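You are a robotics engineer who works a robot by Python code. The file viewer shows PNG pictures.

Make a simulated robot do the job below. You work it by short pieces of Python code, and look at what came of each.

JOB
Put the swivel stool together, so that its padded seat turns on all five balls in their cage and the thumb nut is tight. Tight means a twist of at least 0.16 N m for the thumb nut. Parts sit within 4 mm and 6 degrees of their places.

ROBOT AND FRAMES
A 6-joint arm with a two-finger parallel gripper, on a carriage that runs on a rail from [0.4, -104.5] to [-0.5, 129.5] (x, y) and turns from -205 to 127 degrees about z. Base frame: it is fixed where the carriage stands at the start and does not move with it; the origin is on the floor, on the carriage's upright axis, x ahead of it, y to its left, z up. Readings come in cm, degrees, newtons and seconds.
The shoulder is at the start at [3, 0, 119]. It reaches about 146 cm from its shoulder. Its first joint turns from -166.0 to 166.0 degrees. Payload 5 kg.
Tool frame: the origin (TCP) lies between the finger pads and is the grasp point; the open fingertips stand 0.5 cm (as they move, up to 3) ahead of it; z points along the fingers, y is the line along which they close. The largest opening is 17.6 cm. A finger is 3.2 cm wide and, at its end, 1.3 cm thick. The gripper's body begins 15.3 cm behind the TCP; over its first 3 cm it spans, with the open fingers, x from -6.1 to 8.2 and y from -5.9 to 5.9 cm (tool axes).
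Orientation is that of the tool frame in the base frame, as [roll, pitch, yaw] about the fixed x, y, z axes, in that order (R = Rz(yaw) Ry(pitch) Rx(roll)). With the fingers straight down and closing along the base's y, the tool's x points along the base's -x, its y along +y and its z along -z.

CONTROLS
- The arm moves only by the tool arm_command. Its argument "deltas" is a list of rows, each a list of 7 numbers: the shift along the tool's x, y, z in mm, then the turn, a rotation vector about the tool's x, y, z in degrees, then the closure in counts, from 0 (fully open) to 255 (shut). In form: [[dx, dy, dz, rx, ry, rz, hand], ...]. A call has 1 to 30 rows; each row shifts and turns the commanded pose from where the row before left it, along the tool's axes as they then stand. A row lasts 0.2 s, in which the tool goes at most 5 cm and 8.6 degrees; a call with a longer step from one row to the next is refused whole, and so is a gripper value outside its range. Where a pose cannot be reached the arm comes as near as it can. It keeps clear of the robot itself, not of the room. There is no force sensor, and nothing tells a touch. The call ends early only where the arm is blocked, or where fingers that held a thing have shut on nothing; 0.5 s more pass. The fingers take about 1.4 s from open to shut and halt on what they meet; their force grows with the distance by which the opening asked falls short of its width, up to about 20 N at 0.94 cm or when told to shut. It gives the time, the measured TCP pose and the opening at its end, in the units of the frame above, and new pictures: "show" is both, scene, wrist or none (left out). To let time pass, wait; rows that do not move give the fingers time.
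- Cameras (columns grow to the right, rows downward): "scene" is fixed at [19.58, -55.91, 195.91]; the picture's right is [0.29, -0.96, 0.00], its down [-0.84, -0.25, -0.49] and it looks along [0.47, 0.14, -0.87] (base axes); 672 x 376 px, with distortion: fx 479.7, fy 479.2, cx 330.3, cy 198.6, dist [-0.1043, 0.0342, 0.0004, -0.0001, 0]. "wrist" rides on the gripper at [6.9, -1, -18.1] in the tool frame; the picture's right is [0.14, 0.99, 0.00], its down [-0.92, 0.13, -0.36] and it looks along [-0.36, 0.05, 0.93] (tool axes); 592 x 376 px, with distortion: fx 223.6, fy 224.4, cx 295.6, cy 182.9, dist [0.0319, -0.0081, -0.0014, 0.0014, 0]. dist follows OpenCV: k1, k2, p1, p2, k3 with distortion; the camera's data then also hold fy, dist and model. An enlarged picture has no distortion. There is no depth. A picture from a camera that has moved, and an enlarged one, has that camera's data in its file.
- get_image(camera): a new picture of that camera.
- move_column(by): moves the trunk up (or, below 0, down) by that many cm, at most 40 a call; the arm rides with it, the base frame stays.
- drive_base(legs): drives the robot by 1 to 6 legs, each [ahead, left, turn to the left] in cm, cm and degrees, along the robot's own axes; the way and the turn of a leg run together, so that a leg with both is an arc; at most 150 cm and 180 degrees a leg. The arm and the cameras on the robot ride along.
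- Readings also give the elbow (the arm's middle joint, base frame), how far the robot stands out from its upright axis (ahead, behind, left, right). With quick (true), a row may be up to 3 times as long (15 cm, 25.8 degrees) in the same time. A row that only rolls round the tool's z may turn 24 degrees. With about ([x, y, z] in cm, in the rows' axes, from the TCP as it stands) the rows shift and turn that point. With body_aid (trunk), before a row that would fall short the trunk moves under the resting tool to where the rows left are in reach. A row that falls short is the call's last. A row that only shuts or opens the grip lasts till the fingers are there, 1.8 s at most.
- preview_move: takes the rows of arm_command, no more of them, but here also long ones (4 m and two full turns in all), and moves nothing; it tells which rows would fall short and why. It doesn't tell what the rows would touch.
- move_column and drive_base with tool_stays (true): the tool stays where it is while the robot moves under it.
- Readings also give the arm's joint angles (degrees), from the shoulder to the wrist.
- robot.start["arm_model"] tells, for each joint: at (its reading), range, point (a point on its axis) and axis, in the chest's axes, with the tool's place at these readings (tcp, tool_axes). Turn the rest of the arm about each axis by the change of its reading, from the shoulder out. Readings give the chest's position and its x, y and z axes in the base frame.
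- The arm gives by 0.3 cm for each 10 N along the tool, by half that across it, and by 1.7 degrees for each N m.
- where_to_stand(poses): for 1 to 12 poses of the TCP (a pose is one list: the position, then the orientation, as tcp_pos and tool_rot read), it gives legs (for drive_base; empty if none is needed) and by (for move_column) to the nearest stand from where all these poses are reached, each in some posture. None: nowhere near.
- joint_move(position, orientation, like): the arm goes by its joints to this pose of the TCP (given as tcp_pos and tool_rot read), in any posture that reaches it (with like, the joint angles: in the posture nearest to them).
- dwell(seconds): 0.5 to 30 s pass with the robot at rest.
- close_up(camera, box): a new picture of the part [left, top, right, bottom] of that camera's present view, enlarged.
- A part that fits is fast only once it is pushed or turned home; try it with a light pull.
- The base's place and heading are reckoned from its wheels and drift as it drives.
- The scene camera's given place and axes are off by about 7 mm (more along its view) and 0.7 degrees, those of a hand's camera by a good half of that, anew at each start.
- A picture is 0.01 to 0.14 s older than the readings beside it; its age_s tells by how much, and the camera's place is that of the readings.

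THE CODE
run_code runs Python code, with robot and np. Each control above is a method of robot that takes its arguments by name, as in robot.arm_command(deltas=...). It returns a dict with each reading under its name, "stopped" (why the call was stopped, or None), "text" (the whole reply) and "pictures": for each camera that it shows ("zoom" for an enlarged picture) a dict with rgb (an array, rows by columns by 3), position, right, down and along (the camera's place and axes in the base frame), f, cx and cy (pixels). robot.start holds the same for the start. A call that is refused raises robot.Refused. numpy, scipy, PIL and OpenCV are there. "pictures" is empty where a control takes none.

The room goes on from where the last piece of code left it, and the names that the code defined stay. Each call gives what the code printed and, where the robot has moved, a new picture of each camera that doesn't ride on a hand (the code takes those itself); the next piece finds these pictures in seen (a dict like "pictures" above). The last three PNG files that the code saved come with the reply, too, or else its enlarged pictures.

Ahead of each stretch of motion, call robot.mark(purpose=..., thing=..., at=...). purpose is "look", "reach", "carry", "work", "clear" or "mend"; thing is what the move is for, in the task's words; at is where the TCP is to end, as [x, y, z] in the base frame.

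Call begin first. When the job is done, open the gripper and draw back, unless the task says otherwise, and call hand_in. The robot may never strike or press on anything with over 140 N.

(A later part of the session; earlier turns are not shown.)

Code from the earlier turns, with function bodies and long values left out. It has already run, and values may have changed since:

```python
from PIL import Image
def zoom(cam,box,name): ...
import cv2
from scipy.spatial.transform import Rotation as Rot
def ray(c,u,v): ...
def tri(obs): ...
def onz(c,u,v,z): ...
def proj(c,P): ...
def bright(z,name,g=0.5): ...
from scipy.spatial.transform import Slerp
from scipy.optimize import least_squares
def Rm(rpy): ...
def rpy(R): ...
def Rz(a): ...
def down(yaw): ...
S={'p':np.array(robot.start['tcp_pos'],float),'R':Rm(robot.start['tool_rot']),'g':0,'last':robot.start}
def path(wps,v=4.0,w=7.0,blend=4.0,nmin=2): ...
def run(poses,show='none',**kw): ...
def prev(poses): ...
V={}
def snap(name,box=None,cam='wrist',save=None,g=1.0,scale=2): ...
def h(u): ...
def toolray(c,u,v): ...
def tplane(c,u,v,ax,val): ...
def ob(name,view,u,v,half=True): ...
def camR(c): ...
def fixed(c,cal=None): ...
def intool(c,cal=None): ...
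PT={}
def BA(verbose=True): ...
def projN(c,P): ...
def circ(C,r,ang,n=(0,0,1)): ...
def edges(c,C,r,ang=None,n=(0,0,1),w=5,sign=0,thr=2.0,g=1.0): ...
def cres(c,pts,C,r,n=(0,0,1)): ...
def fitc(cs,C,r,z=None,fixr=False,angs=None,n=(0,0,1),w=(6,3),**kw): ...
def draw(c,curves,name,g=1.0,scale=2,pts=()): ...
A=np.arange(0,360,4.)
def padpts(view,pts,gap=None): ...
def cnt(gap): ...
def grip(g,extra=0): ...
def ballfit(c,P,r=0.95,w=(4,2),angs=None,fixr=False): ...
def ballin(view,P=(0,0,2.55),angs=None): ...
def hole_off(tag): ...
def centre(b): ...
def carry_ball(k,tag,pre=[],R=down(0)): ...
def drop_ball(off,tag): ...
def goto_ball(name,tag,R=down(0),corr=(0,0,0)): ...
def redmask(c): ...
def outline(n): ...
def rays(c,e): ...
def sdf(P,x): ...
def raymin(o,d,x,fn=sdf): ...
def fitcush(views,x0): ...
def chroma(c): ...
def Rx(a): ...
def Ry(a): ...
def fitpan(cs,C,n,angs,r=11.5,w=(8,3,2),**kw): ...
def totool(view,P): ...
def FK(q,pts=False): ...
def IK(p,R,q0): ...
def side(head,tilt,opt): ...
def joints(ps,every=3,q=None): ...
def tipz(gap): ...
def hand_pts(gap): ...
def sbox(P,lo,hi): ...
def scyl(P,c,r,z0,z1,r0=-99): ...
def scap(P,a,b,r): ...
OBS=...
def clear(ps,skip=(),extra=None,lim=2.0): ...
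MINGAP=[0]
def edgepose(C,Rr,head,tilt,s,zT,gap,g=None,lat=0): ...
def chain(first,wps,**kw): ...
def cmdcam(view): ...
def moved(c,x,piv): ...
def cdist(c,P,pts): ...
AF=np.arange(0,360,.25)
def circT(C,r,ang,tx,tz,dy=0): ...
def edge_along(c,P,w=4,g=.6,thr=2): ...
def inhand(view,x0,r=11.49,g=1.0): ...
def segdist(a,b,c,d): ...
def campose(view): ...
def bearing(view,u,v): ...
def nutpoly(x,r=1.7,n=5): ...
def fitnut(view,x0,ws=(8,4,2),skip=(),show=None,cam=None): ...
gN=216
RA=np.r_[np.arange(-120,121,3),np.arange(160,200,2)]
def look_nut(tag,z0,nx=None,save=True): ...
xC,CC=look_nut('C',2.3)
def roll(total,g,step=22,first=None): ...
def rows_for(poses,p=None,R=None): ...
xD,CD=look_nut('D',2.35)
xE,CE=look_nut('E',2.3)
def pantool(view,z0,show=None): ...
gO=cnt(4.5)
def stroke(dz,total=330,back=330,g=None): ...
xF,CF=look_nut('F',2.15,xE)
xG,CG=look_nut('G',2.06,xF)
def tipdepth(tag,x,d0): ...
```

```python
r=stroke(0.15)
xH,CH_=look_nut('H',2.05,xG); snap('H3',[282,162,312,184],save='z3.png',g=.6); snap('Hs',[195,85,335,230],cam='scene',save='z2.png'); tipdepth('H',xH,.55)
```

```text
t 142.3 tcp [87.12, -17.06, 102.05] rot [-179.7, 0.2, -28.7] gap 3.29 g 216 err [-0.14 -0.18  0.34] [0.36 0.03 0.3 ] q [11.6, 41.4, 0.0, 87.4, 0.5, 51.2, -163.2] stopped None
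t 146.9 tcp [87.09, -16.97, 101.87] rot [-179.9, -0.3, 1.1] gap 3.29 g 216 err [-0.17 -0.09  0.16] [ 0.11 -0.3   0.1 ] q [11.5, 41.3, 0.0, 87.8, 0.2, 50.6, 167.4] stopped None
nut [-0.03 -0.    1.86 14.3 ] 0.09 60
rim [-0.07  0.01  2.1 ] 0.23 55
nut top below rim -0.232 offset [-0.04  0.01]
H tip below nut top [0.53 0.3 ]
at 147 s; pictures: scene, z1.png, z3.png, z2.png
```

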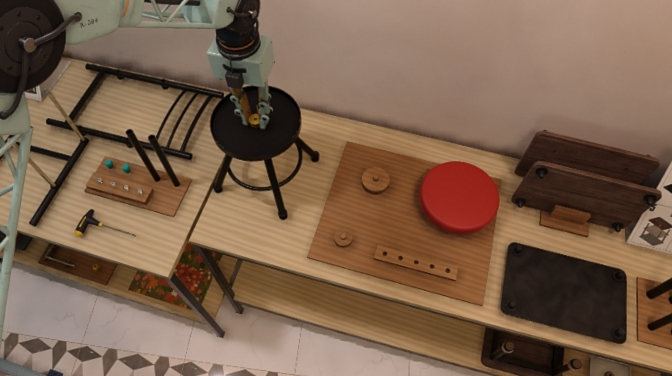

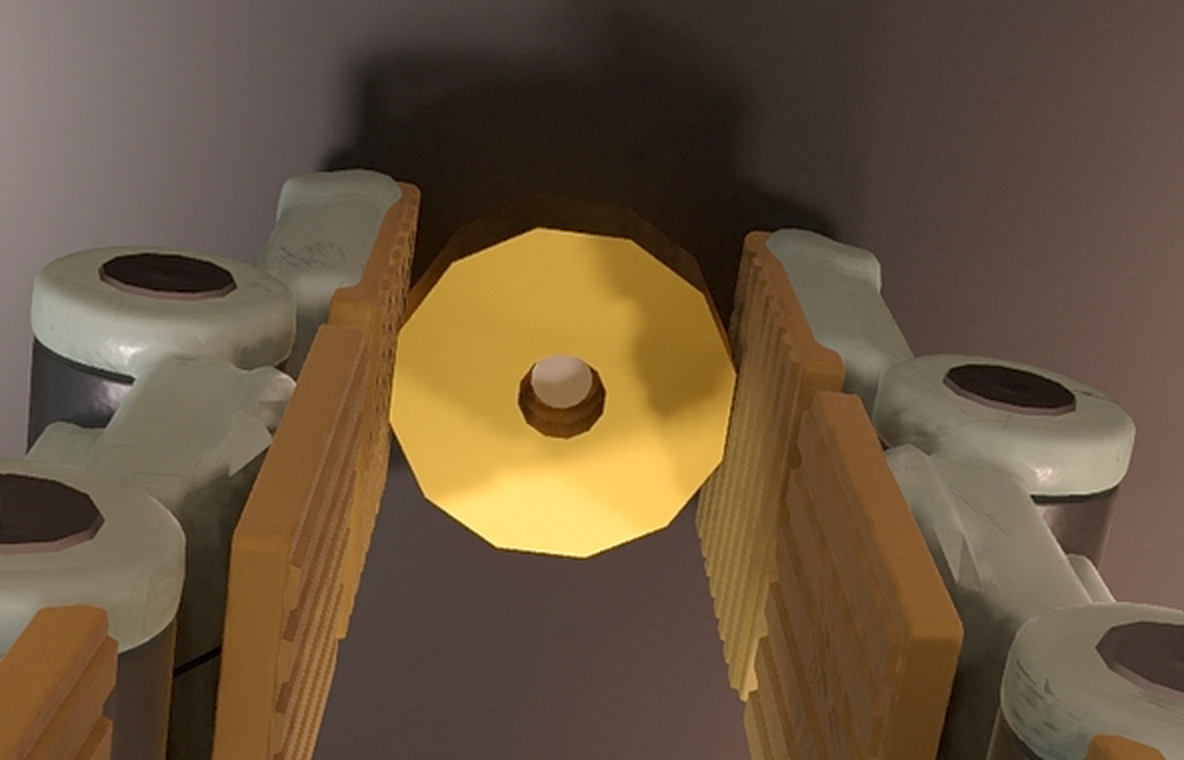

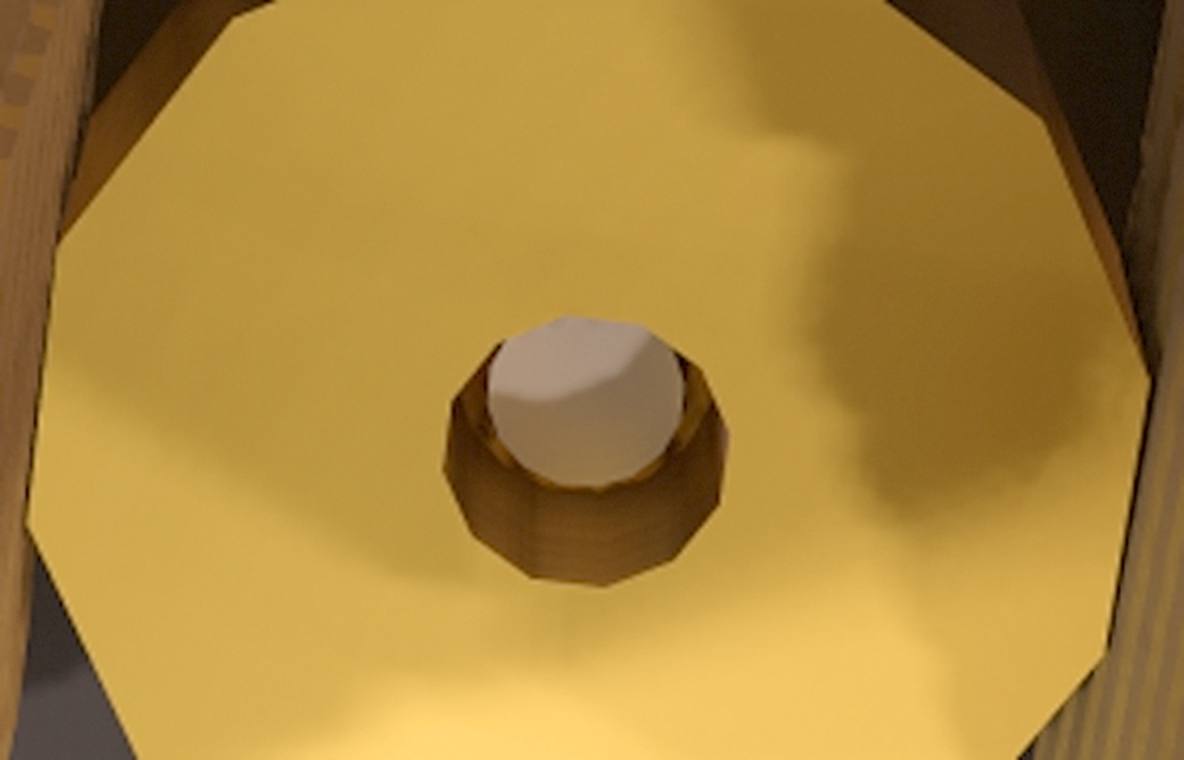

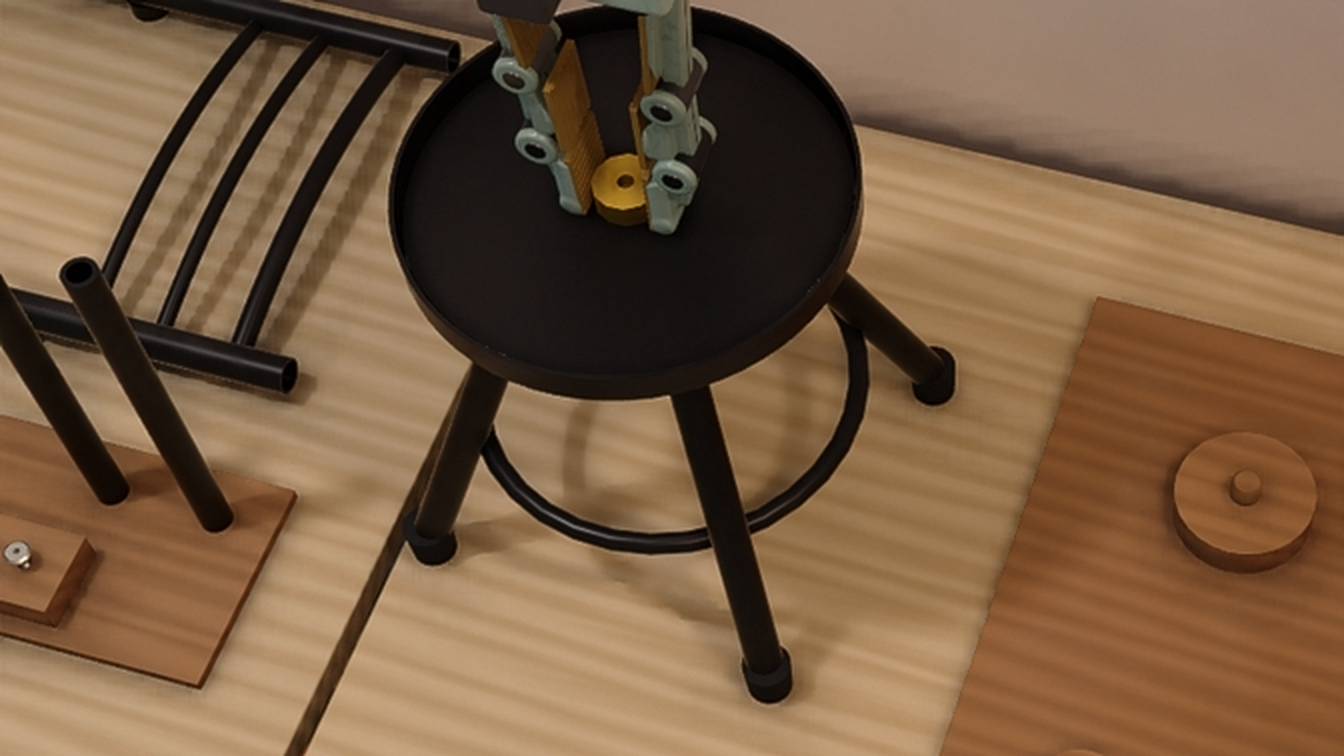

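```python
def footshift(a,b):
    A_=cv2.cvtColor(V[a]['rgb'],cv2.COLOR_RGB2GRAY).astype(np.float32); B_=cv2.cvtColor(V[b]['rgb'],cv2.COLOR_RGB2GRAY).astype(np.float32)
    t=A_[315:360,362:408]; m=cv2.matchTemplate(B_[280:378,290:450],t,cv2.TM_CCOEFF_NORMED); j=np.unravel_index(m.argmax(),m.shape)
    return np.array([j[1]+290-362,j[0]+280-315])
def yawlag():
    a=Rot.from_matrix(Rm(S['last']['tool_rot'])@S['R'].T).as_rotvec(degrees=True)[2]; return a
def regrip(dz,back=330):
    p,Q=S['p'],S['R']; a=[(p,Q,gO)]; a+=roll(-back,gO,23.6,a[-1])
    f=(p+[0,0,-dz],a[-1][1],cnt(3.9)); a+=[f,(f[0],f[1],gN)]
    return run(a)
import io,contextlib
def probe(tag):
    snap(tag+'1',[240,135,360,212]); snap(tag+'3',[282,162,312,184]); snap(tag+'s',[195,85,335,230],cam='scene')
    with contextlib.redirect_stdout(io.StringIO()):
        x=fitnut(tag+'1',xH,ws=(6,3,2)); d=tipdepth(tag,x,DEP[-1])
    DEP.append(d); f=footshift('Hs',tag+'s'); l2=Rot.from_matrix(campose(tag+'1')[1]@S['R'].T).as_rotvec(degrees=True)[2]
    print(tag,'q6',S['last']['joint angles'][6],'lag',round(yawlag(),2),round(l2,2),'gap',S['last']['finger_gap'],'nut',x,'depth',round(d,3),'foot',f)
    return (yawlag()+l2)/2,x,f
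DEP=[.53]; NS=[0]
def creep(step=22):
    while S['last']['joint angles'][6]+step<169:
        with contextlib.redirect_stdout(io.StringIO()): r=run(roll(step,gN,24))
        NS[0]+=1; tag='N%d_'%NS[0]; lag,x,f=probe(tag)
        if r['stopped'] or lag>.5 or abs(x[3]-14.3)>1.2 or np.abs(f).max()>1 or r['finger_gap']>3.33: print('STOP',r['stopped']); break
    for k,f_ in(('1','z1.png'),('s','z2.png')): Image.fromarray(V[tag+k]['rgb']).resize((1184,760),Image.LANCZOS).save(f_)
r=regrip(.07); probe('N0_'); creep()
```

```text
t 152.6 tcp [87.11, -16.99, 101.91] rot [-179.7, 0.3, -29.1] gap 3.29 g 216 err [-0.15 -0.11  0.27] [ 0.41  0.12 -0.1 ] q [11.6, 41.5, 0.0, 87.4, 0.4, 51.2, -162.9] stopped None
N0_ q6 -162.9 lag -0.1 0.12 gap 3.29 nut [-0.06 -0.    1.94 14.53] depth 0.528 foot [0 0]
N1_ q6 -140.7 lag -0.0 -0.15 gap 3.29 nut [-0.06 -0.    1.94 14.52] depth 0.508 foot [0 0]
N2_ q6 -119.1 lag 0.2 0.17 gap 3.29 nut [-0.06 -0.01  1.94 14.71] depth 0.493 foot [0 0]
N3_ q6 -97.1 lag 0.1 0.02 gap 3.29 nut [-0.07 -0.    1.96 14.59] depth 0.499 foot [0 0]
N4_ q6 -74.9 lag 0.1 0.13 gap 3.29 nut [-0.07 -0.    1.97 14.62] depth 0.505 foot [0 0]
N5_ q6 -53.2 lag 0.4 0.41 gap 3.35 nut [-0.1   0.01  1.98 13.41] depth 0.511 foot [0 0]
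STOP None
at 156 s; pictures: scene, z1.png, z2.png
```

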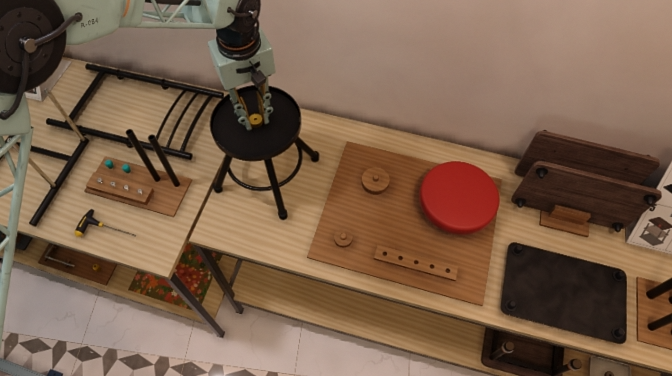

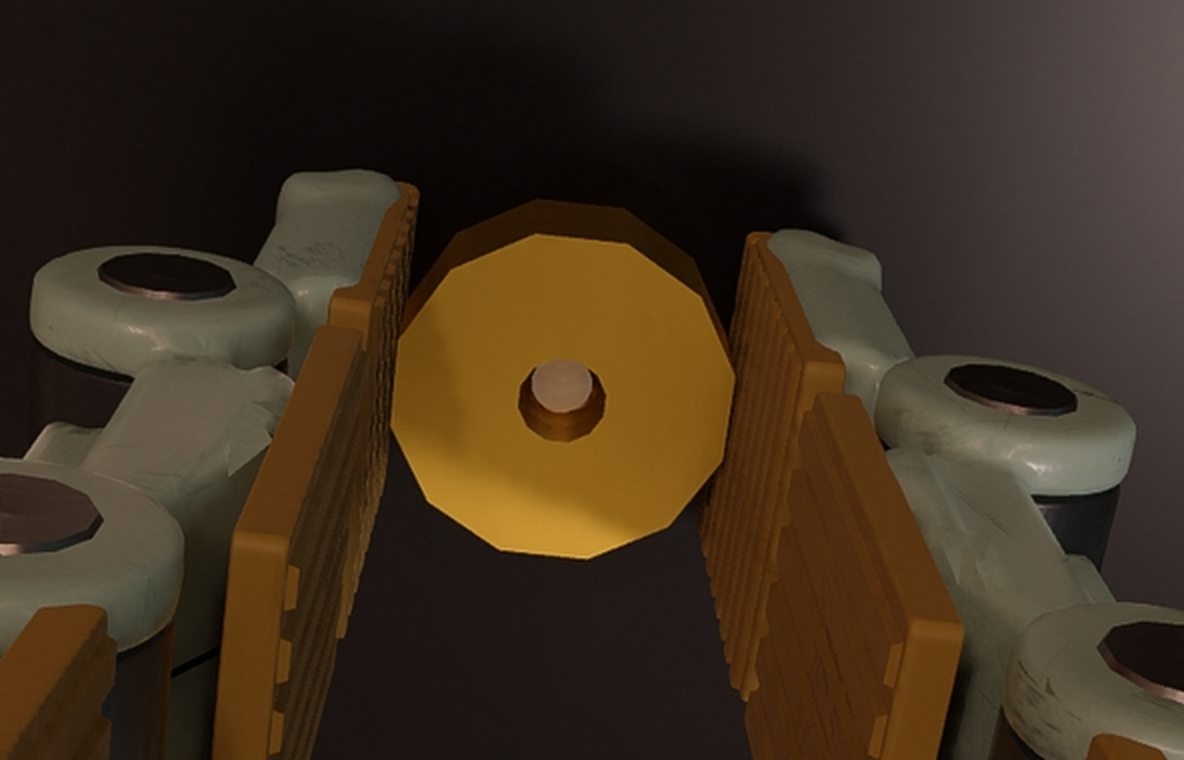

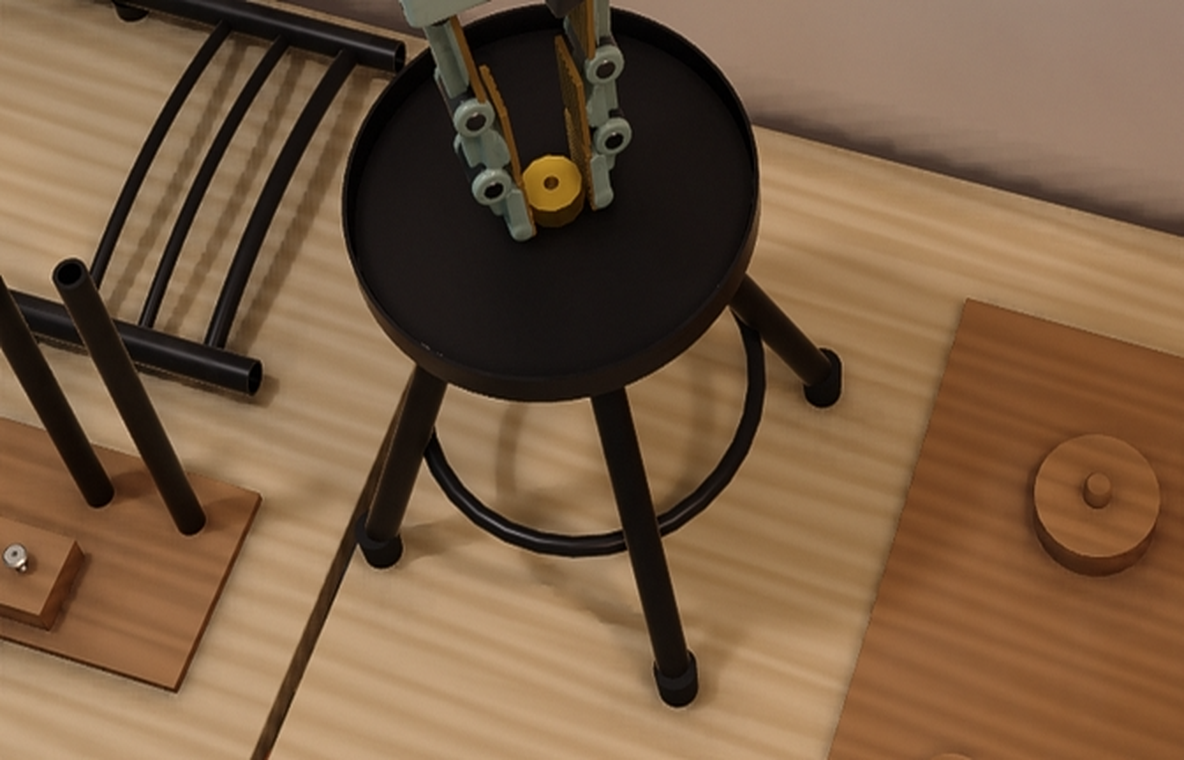

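```python
for i in range(3):
    with contextlib.redirect_stdout(io.StringIO()): r=run(roll(5,gN,24))
    NS[0]+=1; tag='N%d_'%NS[0]; lag,x,f=probe(tag); xH=x
    if lag>.62 or x[3]<11 or np.abs(f).max()>1: break
draw(intool(tag+'1'),[np.vstack(nutpoly(x))],'z1.png')
```

```text
N6_ q6 -48.4 lag 0.5 0.48 gap 3.35 nut [-0.16  0.01  1.98 11.18] depth 0.5 foot [0 0]
N7_ q6 -43.4 lag 0.4 0.46 gap 3.37 nut [-0.09  0.01  1.97  6.5 ] depth 0.509 foot [0 0]
at 157 s; pictures: scene, z1.png
```

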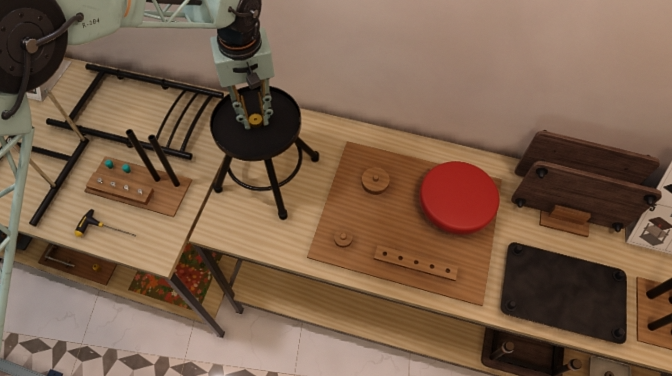

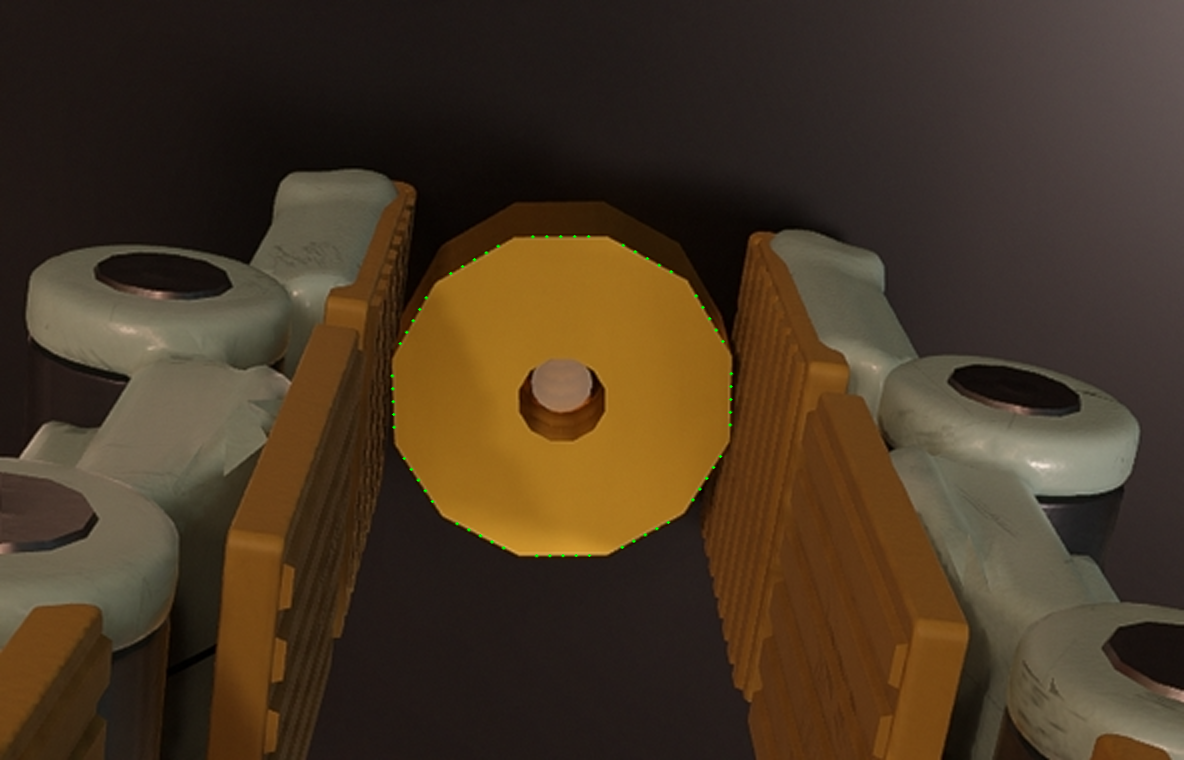

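```python
gF=cnt(2.2)
with contextlib.redirect_stdout(io.StringIO()): r=run([(S['p'],S['R'],gF)]+roll(5,gF,24))
NS[0]+=1; tag='N%d_'%NS[0]; xH=xH-[0,0,0,1]; lag,x,f=probe(tag); xH=x
for i in range(2):
    if lag>.62 or x[3]<3 or np.abs(f).max()>1: break
    with contextlib.redirect_stdout(io.StringIO()): r=run(roll(5,gF,24))
    NS[0]+=1; tag='N%d_'%NS[0]; xH=xH-[0,0,0,1]; lag,x,f=probe(tag); xH=x
draw(intool(tag+'1'),[np.vstack(nutpoly(x))],'z1.png'); snap('T0',[0,0,592,376])
```

```text
N8_ q6 -38.5 lag 0.7 0.66 gap 3.39 nut [-0.15  0.01  1.97  3.  ] depth 0.509 foot [0 0]
at 158 s; pictures: scene, z1.png
```

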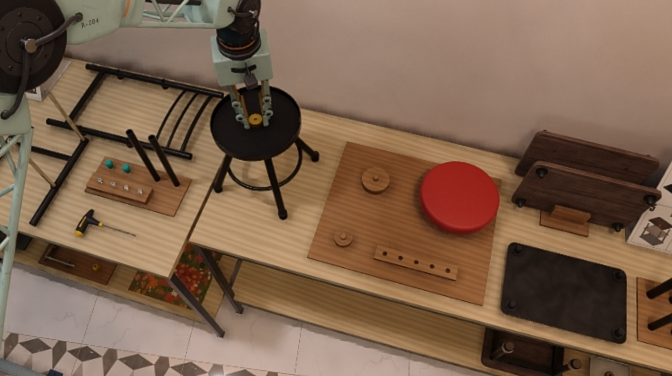

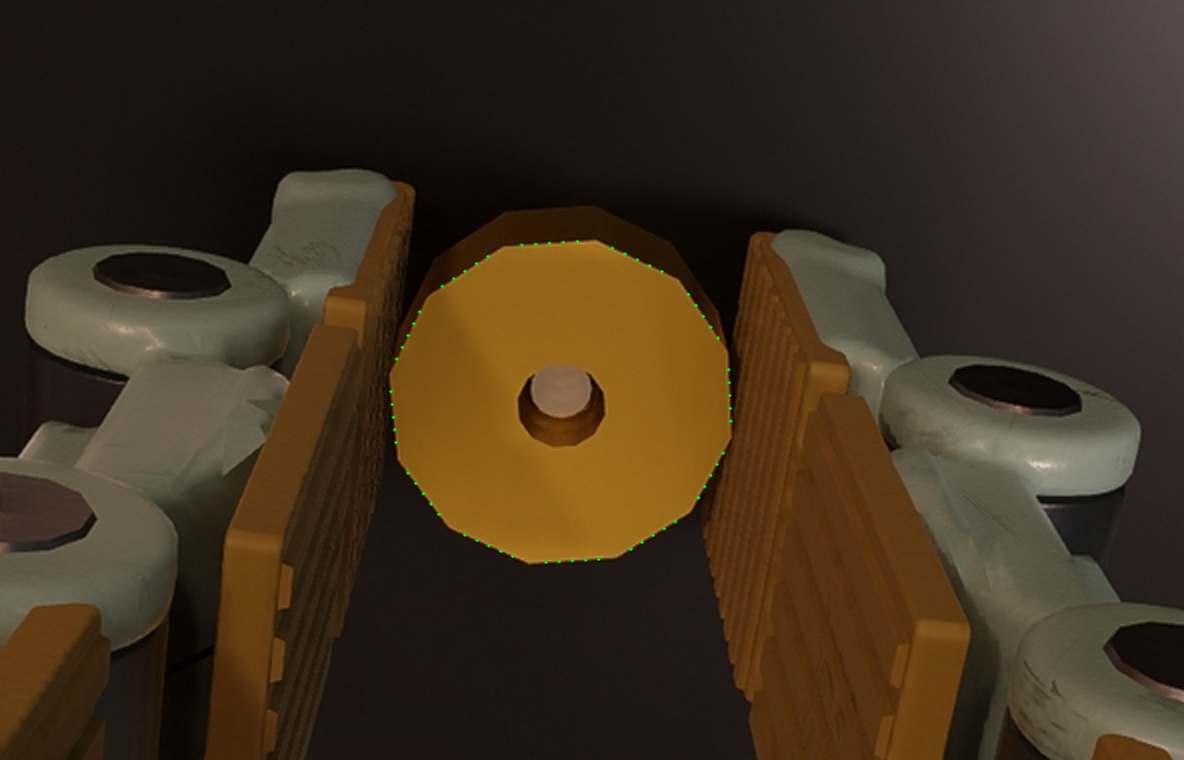

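```python
robot.mark(purpose='clear',thing='thumb nut',at=[87.2,-16.9,107])
r=run([(S['p'],S['R'],cnt(5.0))])
NS[0]+=1; tag='N%d_'%NS[0]; lag,x,f=probe(tag); snap('T1',[0,0,592,376],save='z1.png',g=.7); snap('T2',[100,10,500,320]); pantool('T2',1.98)
a=cv2.cvtColor(V['T0']['rgb'],cv2.COLOR_RGB2GRAY); b=cv2.cvtColor(V['T1']['rgb'],cv2.COLOR_RGB2GRAY)
m=np.zeros_like(a); m[10:265,10:165]=1; m[10:290,430:580]=1
p0_=cv2.goodFeaturesToTrack(a,150,.02,5,mask=m); p1_,st_,_=cv2.calcOpticalFlowPyrLK(a,b,p0_,None)
c=intool('T0'); P0=np.array([onz(c,*q,28) for q in p0_[:,0]]); P1=np.array([onz(c,*q,28) for q in p1_[:,0]])
s=least_squares(lambda x:(projN(c,P0@Rot.from_rotvec(x[:3],degrees=True).as_matrix().T+x[3:])-p1_[:,0]).ravel(),np.zeros(6),loss='cauchy',f_scale=.2); print('spring-back',s.x,len(P0))
MINGAP[0]=0; OBS.pop('nut',None)
CC_=np.array([92.65,-72.55])
def cscoop(hd): return [edgepose(CC_,10.97,hd,t,s,z,g) for t,s,z,g in((18,-1.5,76.6,6.6),(18,-.8,76.3,6.6),(18,.2,76.2,6.6),(18,1.3,76.2,6.4),(17,2.2,76.4,6.0),(14.5,2.9,76.8,5.5),(12,3.35,77.3,5.1),(9.7,3.55,77.9,4.7),(8.3,3.6,78.4,4.3),(8,3.55,78.55,3.7))]
for hd in(-10,0,10,15,20,25):
    print(hd,end=' '); clear(cscoop(hd),skip=('cushion','table'),lim=4)
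```

```text
t 159.3 tcp [86.88, -17.07, 101.85] rot [179.7, 0.0, -153.9] gap 4.94 g 183 err [-0.38 -0.19  0.21] [0.27 0.13 0.1 ] q [11.6, 41.5, 0.0, 87.6, 0.3, 51.1, -37.9] stopped None
N9_ q6 -37.9 lag 0.1 0.19 gap 4.94 nut [-0.17  0.02  1.85  1.2 ] depth 0.499 foot [0 0]
rim [-0.12 -0.    1.86] 0.07 87
spring-back [ 0.09 -0.02 -1.54 -0.03  0.06 -0.14] 134
-10 {'board': (0.34, 2, 'tip-1'), 'rack': (0.37, 1, 'mid-1')}
0 {'board': (0.34, 2, 'tip-1'), 'rack': (0.37, 1, 'mid-1')}
10 {'board': (0.34, 2, 'tip-1'), 'rack': (0.37, 1, 'mid-1'), 'tray': (3.81, 9, 'body')}
15 {'board': (0.34, 2, 'tip-1'), 'rack': (0.37, 1, 'mid-1'), 'tray': (1.03, 9, 'body')}
20 {'board': (0.34, 2, 'tip-1'), 'rack': (1.58, 0, 'mid-1'), 'tray': (-0.04, 9, 'body')}
25 {'board': (0.34, 2, 'tip-1'), 'rack': (3.22, 1, 'mid-1'), 'tray': (-0.41, 9, 'body')}
at 159 s; pictures: scene, z1.png
```

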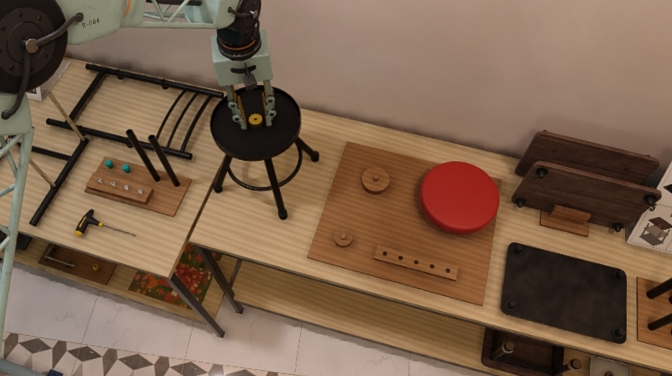

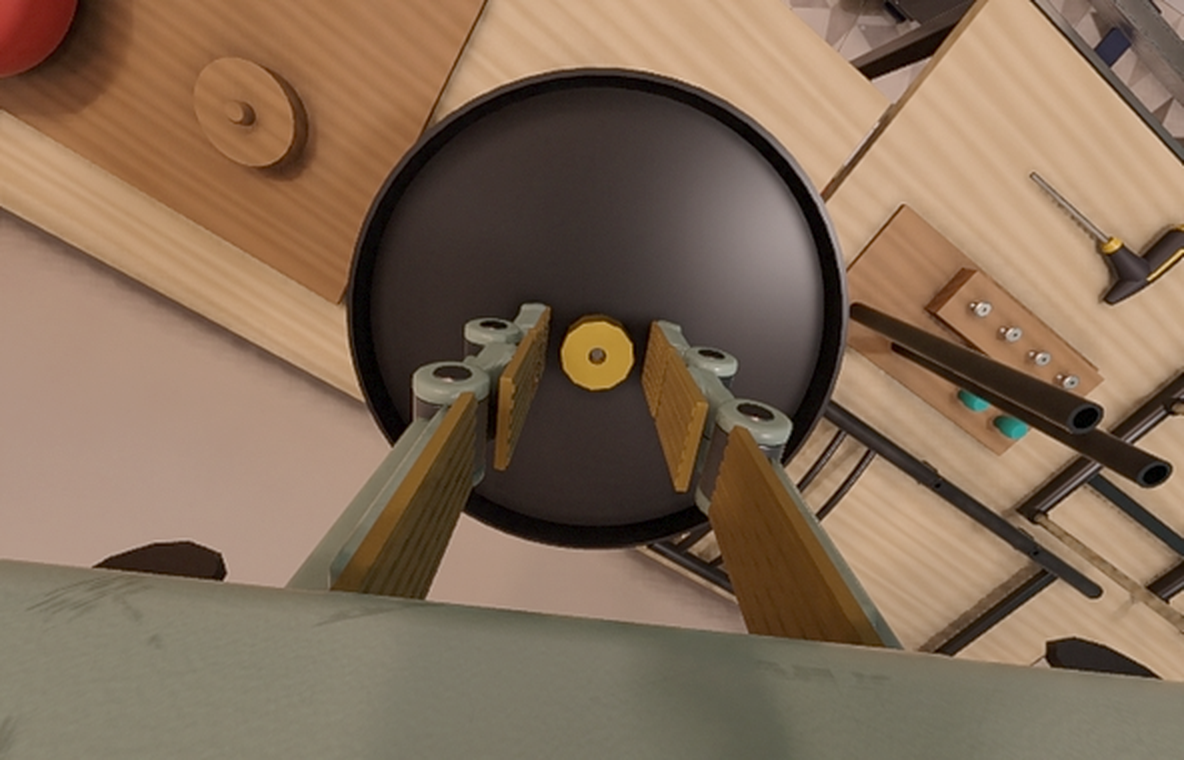

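```python
HC=-15
def cscoop(hd): return [edgepose(CC_,10.97,hd,t,s,z,g) for t,s,z,g in((21,-2.0,77.2,6.6),(21,-1.0,76.65,6.6),(20,.1,76.25,6.6),(18.5,1.2,76.17,6.4),(17,2.2,76.35,6.0),(14.5,2.9,76.8,5.5),(12,3.35,77.3,5.1),(9.7,3.55,77.9,4.7),(8.3,3.6,78.4,4.3),(8,3.55,78.55,3.8))]
cs_=cscoop(HC); clear(cs_,skip=('cushion','table'),lim=4); clear(cs_[:4])
pre=(cs_[0][0]+[0,0,.2],cs_[0][1],cs_[0][2])
p=S['p'];Q=S['R']; Qe=side(HC,30,1); sl=Slerp([0,1],Rot.from_matrix([Q,Qe]))
ps=path([(p+[0,0,6],Q,cnt(5)),([82,-38,106],sl(.38).as_matrix(),cnt(5.5)),(pre[0]+[-2,.5,7],Qe,pre[2]),pre],v=3.6,w=7.5,blend=4)
print(len(ps)); clear(ps); joints(ps,4); pv=prev(ps[:30])
```

```text
{'board': (0.32, 3, 'tip-1'), 'rack': (0.8, 3, 'k2-1')}
{'table': (1.27, 3, 'tip-1'), 'board': (0.32, 3, 'tip-1'), 'rack': (0.8, 3, 'k2-1'), 'cushion': (0.31, 3, 'tip-1')}
25
{'board': (1.57, 24, 'tip-1'), 'rack': (1.34, 24, 'mid-1'), 'cushion': (1.98, 24, 'tip-1'), 'pan': (1.31, 0, 'tip-1'), 'balls': (1.52, 0, 'tip-1')}
0 [ 87.26 -16.88 102.79] [ 11.  41.   0.  87.  -0.  52. -37.] 0.0
4 [ 85.62 -23.45 107.13] [ 19.  37.   0.  89.  10.  50. -37.] 0.0
8 [ 82.73 -35.06 106.22] [ 32.  37.   0.  96.  33.  41. -43.] 0.0
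12 [ 80.65 -45.62 101.61] [ 42.  40.   0. 101.  65.  36. -57.] 0.0
16 [ 78.85 -55.82  95.72] [ 49.  47.   0. 105.  99.  38. -71.] 0.0
20 [ 77.05 -66.01  89.82] [ 53.  54.   0. 105. 127.  44. -75.] 0.0
24 [ 78.64 -68.8   81.52] [ 53.  66.   0. 101. 138.  59. -81.] 0.0
max step 9.037084606648449
every row is in reach
at 159 s; pictures: scene
```

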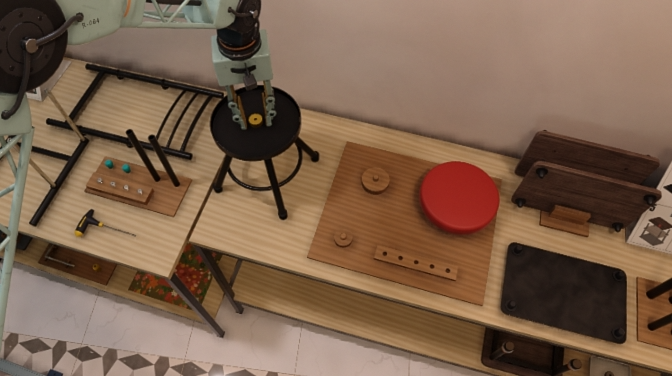

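```python
robot.mark(purpose='reach',thing='seat pad',at=list(map(float,cs_[-1][0])))
r=run(ps)
snap('I0',save='w.png',g=.7); snap('I1',[225,110,375,230],save='z1.png',g=.5); snap('I2',[60,15,420,290]); snap('Is',[205,70,305,165],cam='scene',save='z2.png',g=.6)
```

```text
t 164.8 tcp [78.63, -68.83, 81.48] rot [111.0, -0.3, 75.1] gap 6.66 g 159 err [-0.01 -0.03 -0.04] [ 0.29 -0.08  0.1 ] q [53.2, 65.7, 0.0, 101.2, 137.4, 59.0, -80.2] stopped None
at 165 s; pictures: scene, w.png, z1.png, z2.png
```

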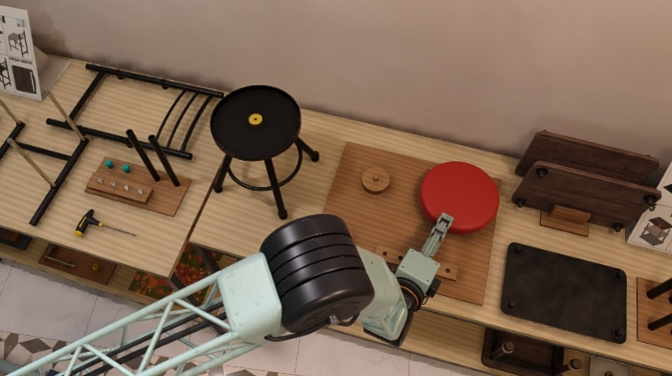

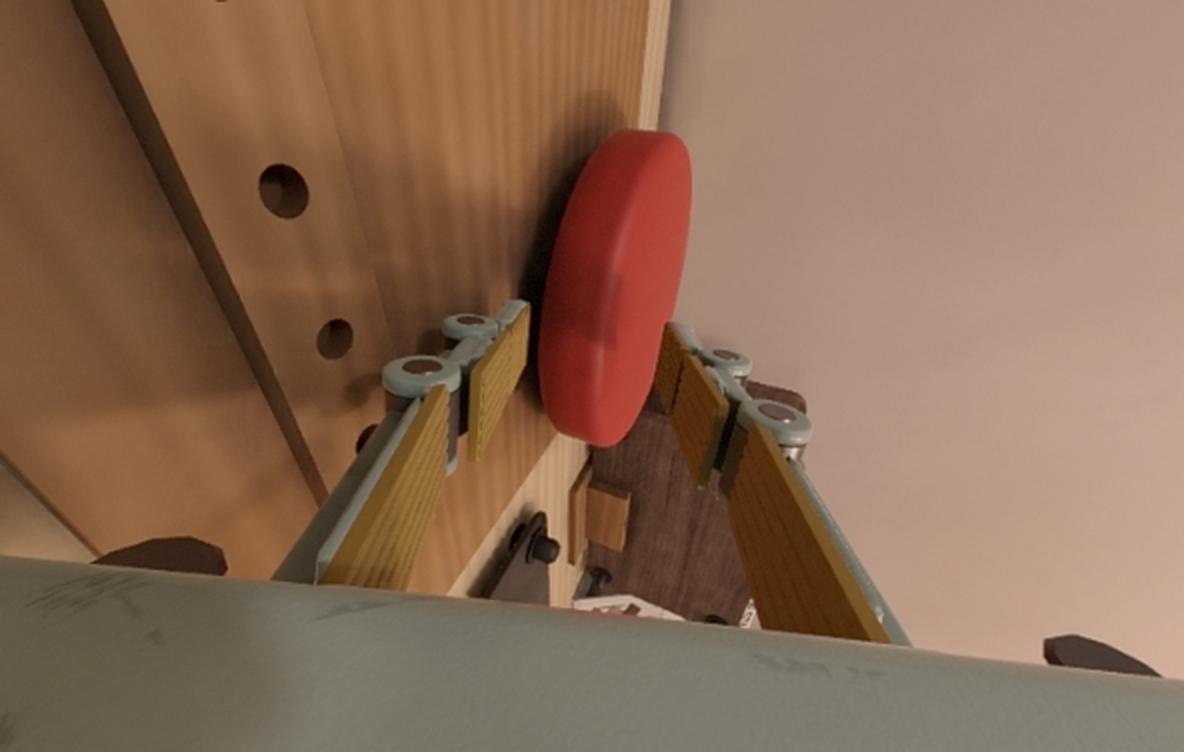

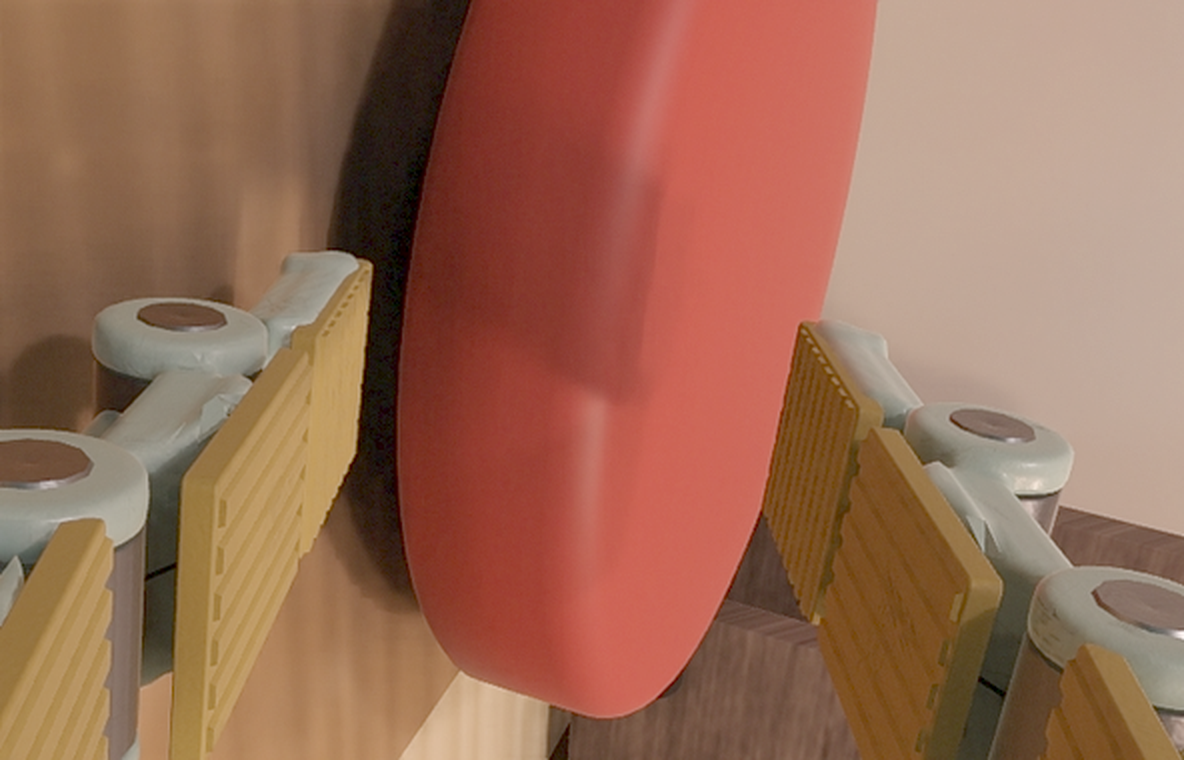

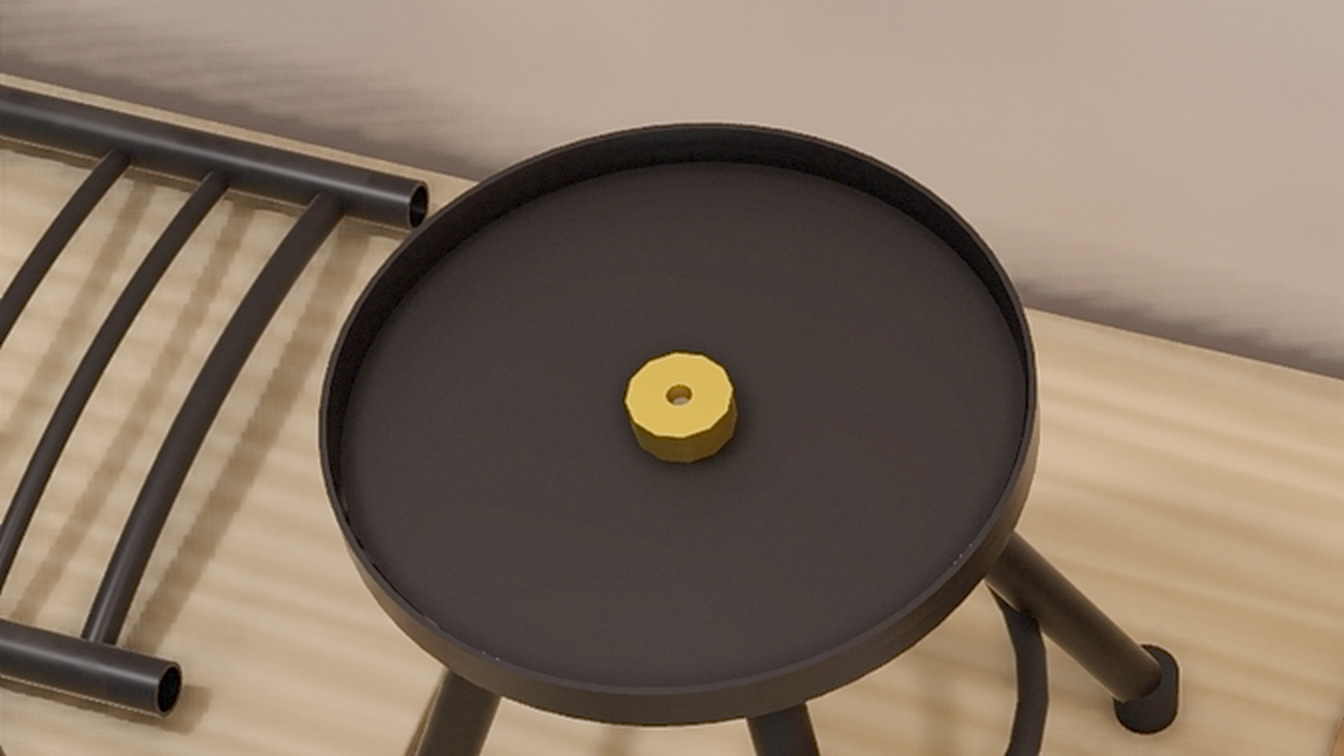

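```python
c0=cmdcam('I2'); piv=S['p']+S['R']@[0,-3.3,3]
r3=(PT['r2']+PT['r4'])/2
feats=[(PT['r2'],.65,np.arange(0,360,15)),(r3,.65,np.arange(0,360,15))]
lines=[np.c_[np.full(30,104.68),np.linspace(-50,-62,30),np.full(30,74.62)],np.c_[np.full(30,69.35),np.linspace(-58,-70,30),np.full(30,75.57)]]
x=np.zeros(6)
for ww in(9,5,2):
    c=moved(c0,x,piv); E=[edges(c,C,r_,a,w=ww,g=.7,thr=1,sign=1) for C,r_,a in feats]; EL=[edge_along(c,L_,min(ww,4),.7,1) for L_ in lines]
    s=least_squares(lambda x:np.concatenate([cdist(moved(c0,x,piv),circ(C,r_,AF),e) for (C,r_,a),e in zip(feats,E)]+[cdist(moved(c0,x,piv),L_,e) for L_,e in zip(lines,EL) if len(e)]+[x[3:]*4,x[:3]*4]),x,loss='soft_l1',f_scale=.5); x=s.x; print(x,np.median(abs(s.fun)))
cI=moved(c0,x,piv); XI=x
draw(cI,[circ(C,r_,A[::3]) for C,r_,a in feats]+lines+[circ([*CC_,76.9],10.95,A),circ([*CC_,80.43],10.4,A)],'z1.png',.6)
e=outline('I2'); e=e[~((e[:,0]>385)&(e[:,1]>195))]
for nm,c in(('reg',cI),('cmd',c0)):
    D_=rays(c,e); s=least_squares(lambda y:raymin(c['position'],D_,[y[0],y[1],10.97,y[2],y[3],.2,.7]),[*CC_,76.85,80.45],loss='cauchy',f_scale=.05,diff_step=1e-5); print(nm,s.x,np.median(abs(s.fun)))
```

```text
[-0.16 -0.02 -0.09 -0.01 -0.42 -0.07] 0.2621823140020756
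[-0.15 -0.   -0.07 -0.01 -0.41  0.03] 0.18073340936563845
[-0.15 -0.   -0.07 -0.01 -0.4   0.04] 0.19142369922923824
reg [ 92.56 -72.55  76.86  80.67] 0.012440754210903793
cmd [ 92.7  -72.54  76.91  80.6 ] 0.014862327937882516
at 165 s; pictures: z1.png
```

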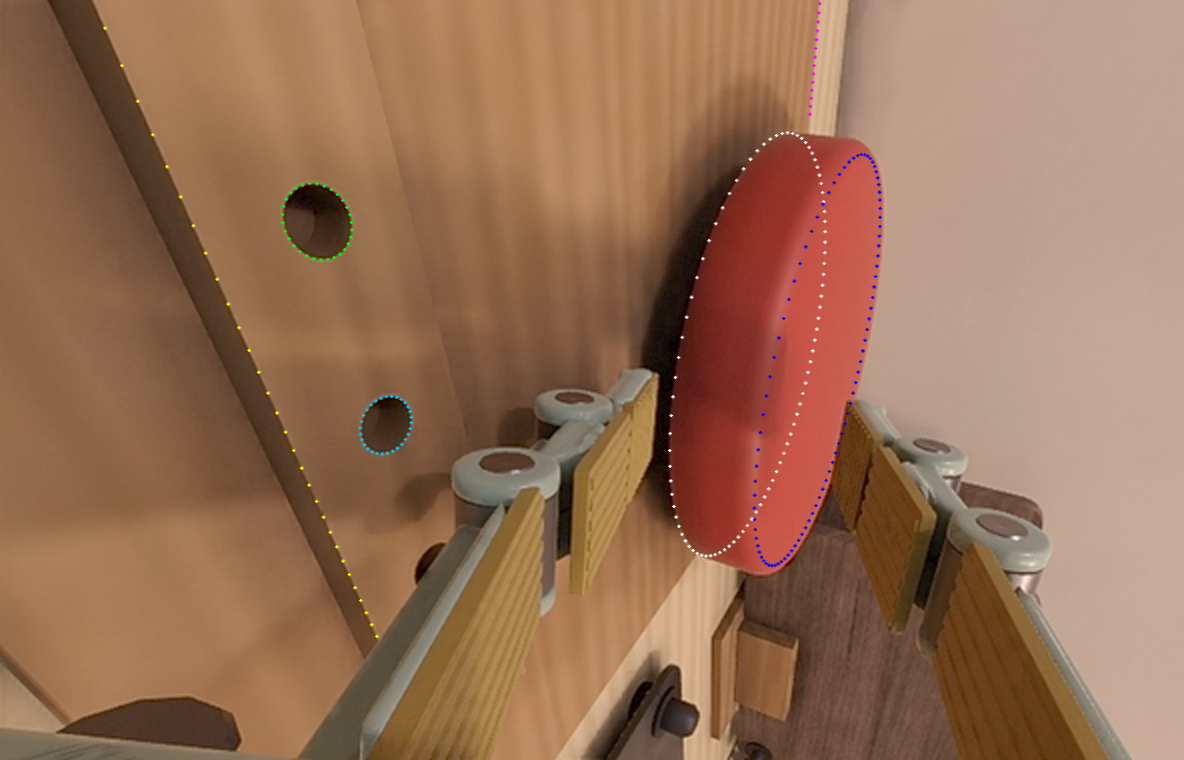

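```python
OFF=np.array([.05,0,.12])
sc=[edgepose(CC_,10.97,HC,t,s,z,g) for t,s,z,g in((21,-1.0,76.7,6.6),(20,.1,76.28,6.6),(18.5,1.2,76.18,6.4),(17,2.2,76.3,6.0),(14.5,2.8,76.75,5.5),(12,3.15,77.25,5.1),(9.7,3.3,77.8,4.8),(8,3.35,78.25,4.4),(7.5,3.35,78.4,4.0))]
sc=[(p+OFF,Q,g) for p,Q,g in sc]; gC=cnt(2.3); sc.append((sc[-1][0],sc[-1][1],gC))
r=run(sc)
snap('J0',save='w.png',g=.7); snap('J1',[225,110,375,230],save='z1.png',g=.5); snap('J2',[180,15,400,260]); snap('Js',[410,155,510,245],cam='scene',save='z2.png',g=.7)
```

```text
t 167.5 tcp [82.74, -70.01, 80.77] rot [97.5, -0.2, 75.1] gap 4.02 g 222 err [ 0.02 -0.13 -0.12] [ 0.19 -0.05  0.1 ] q [52.1, 73.0, 0.0, 94.7, 141.1, 72.7, -82.1] stopped None
at 168 s; pictures: scene, w.png, z1.png, z2.png
```

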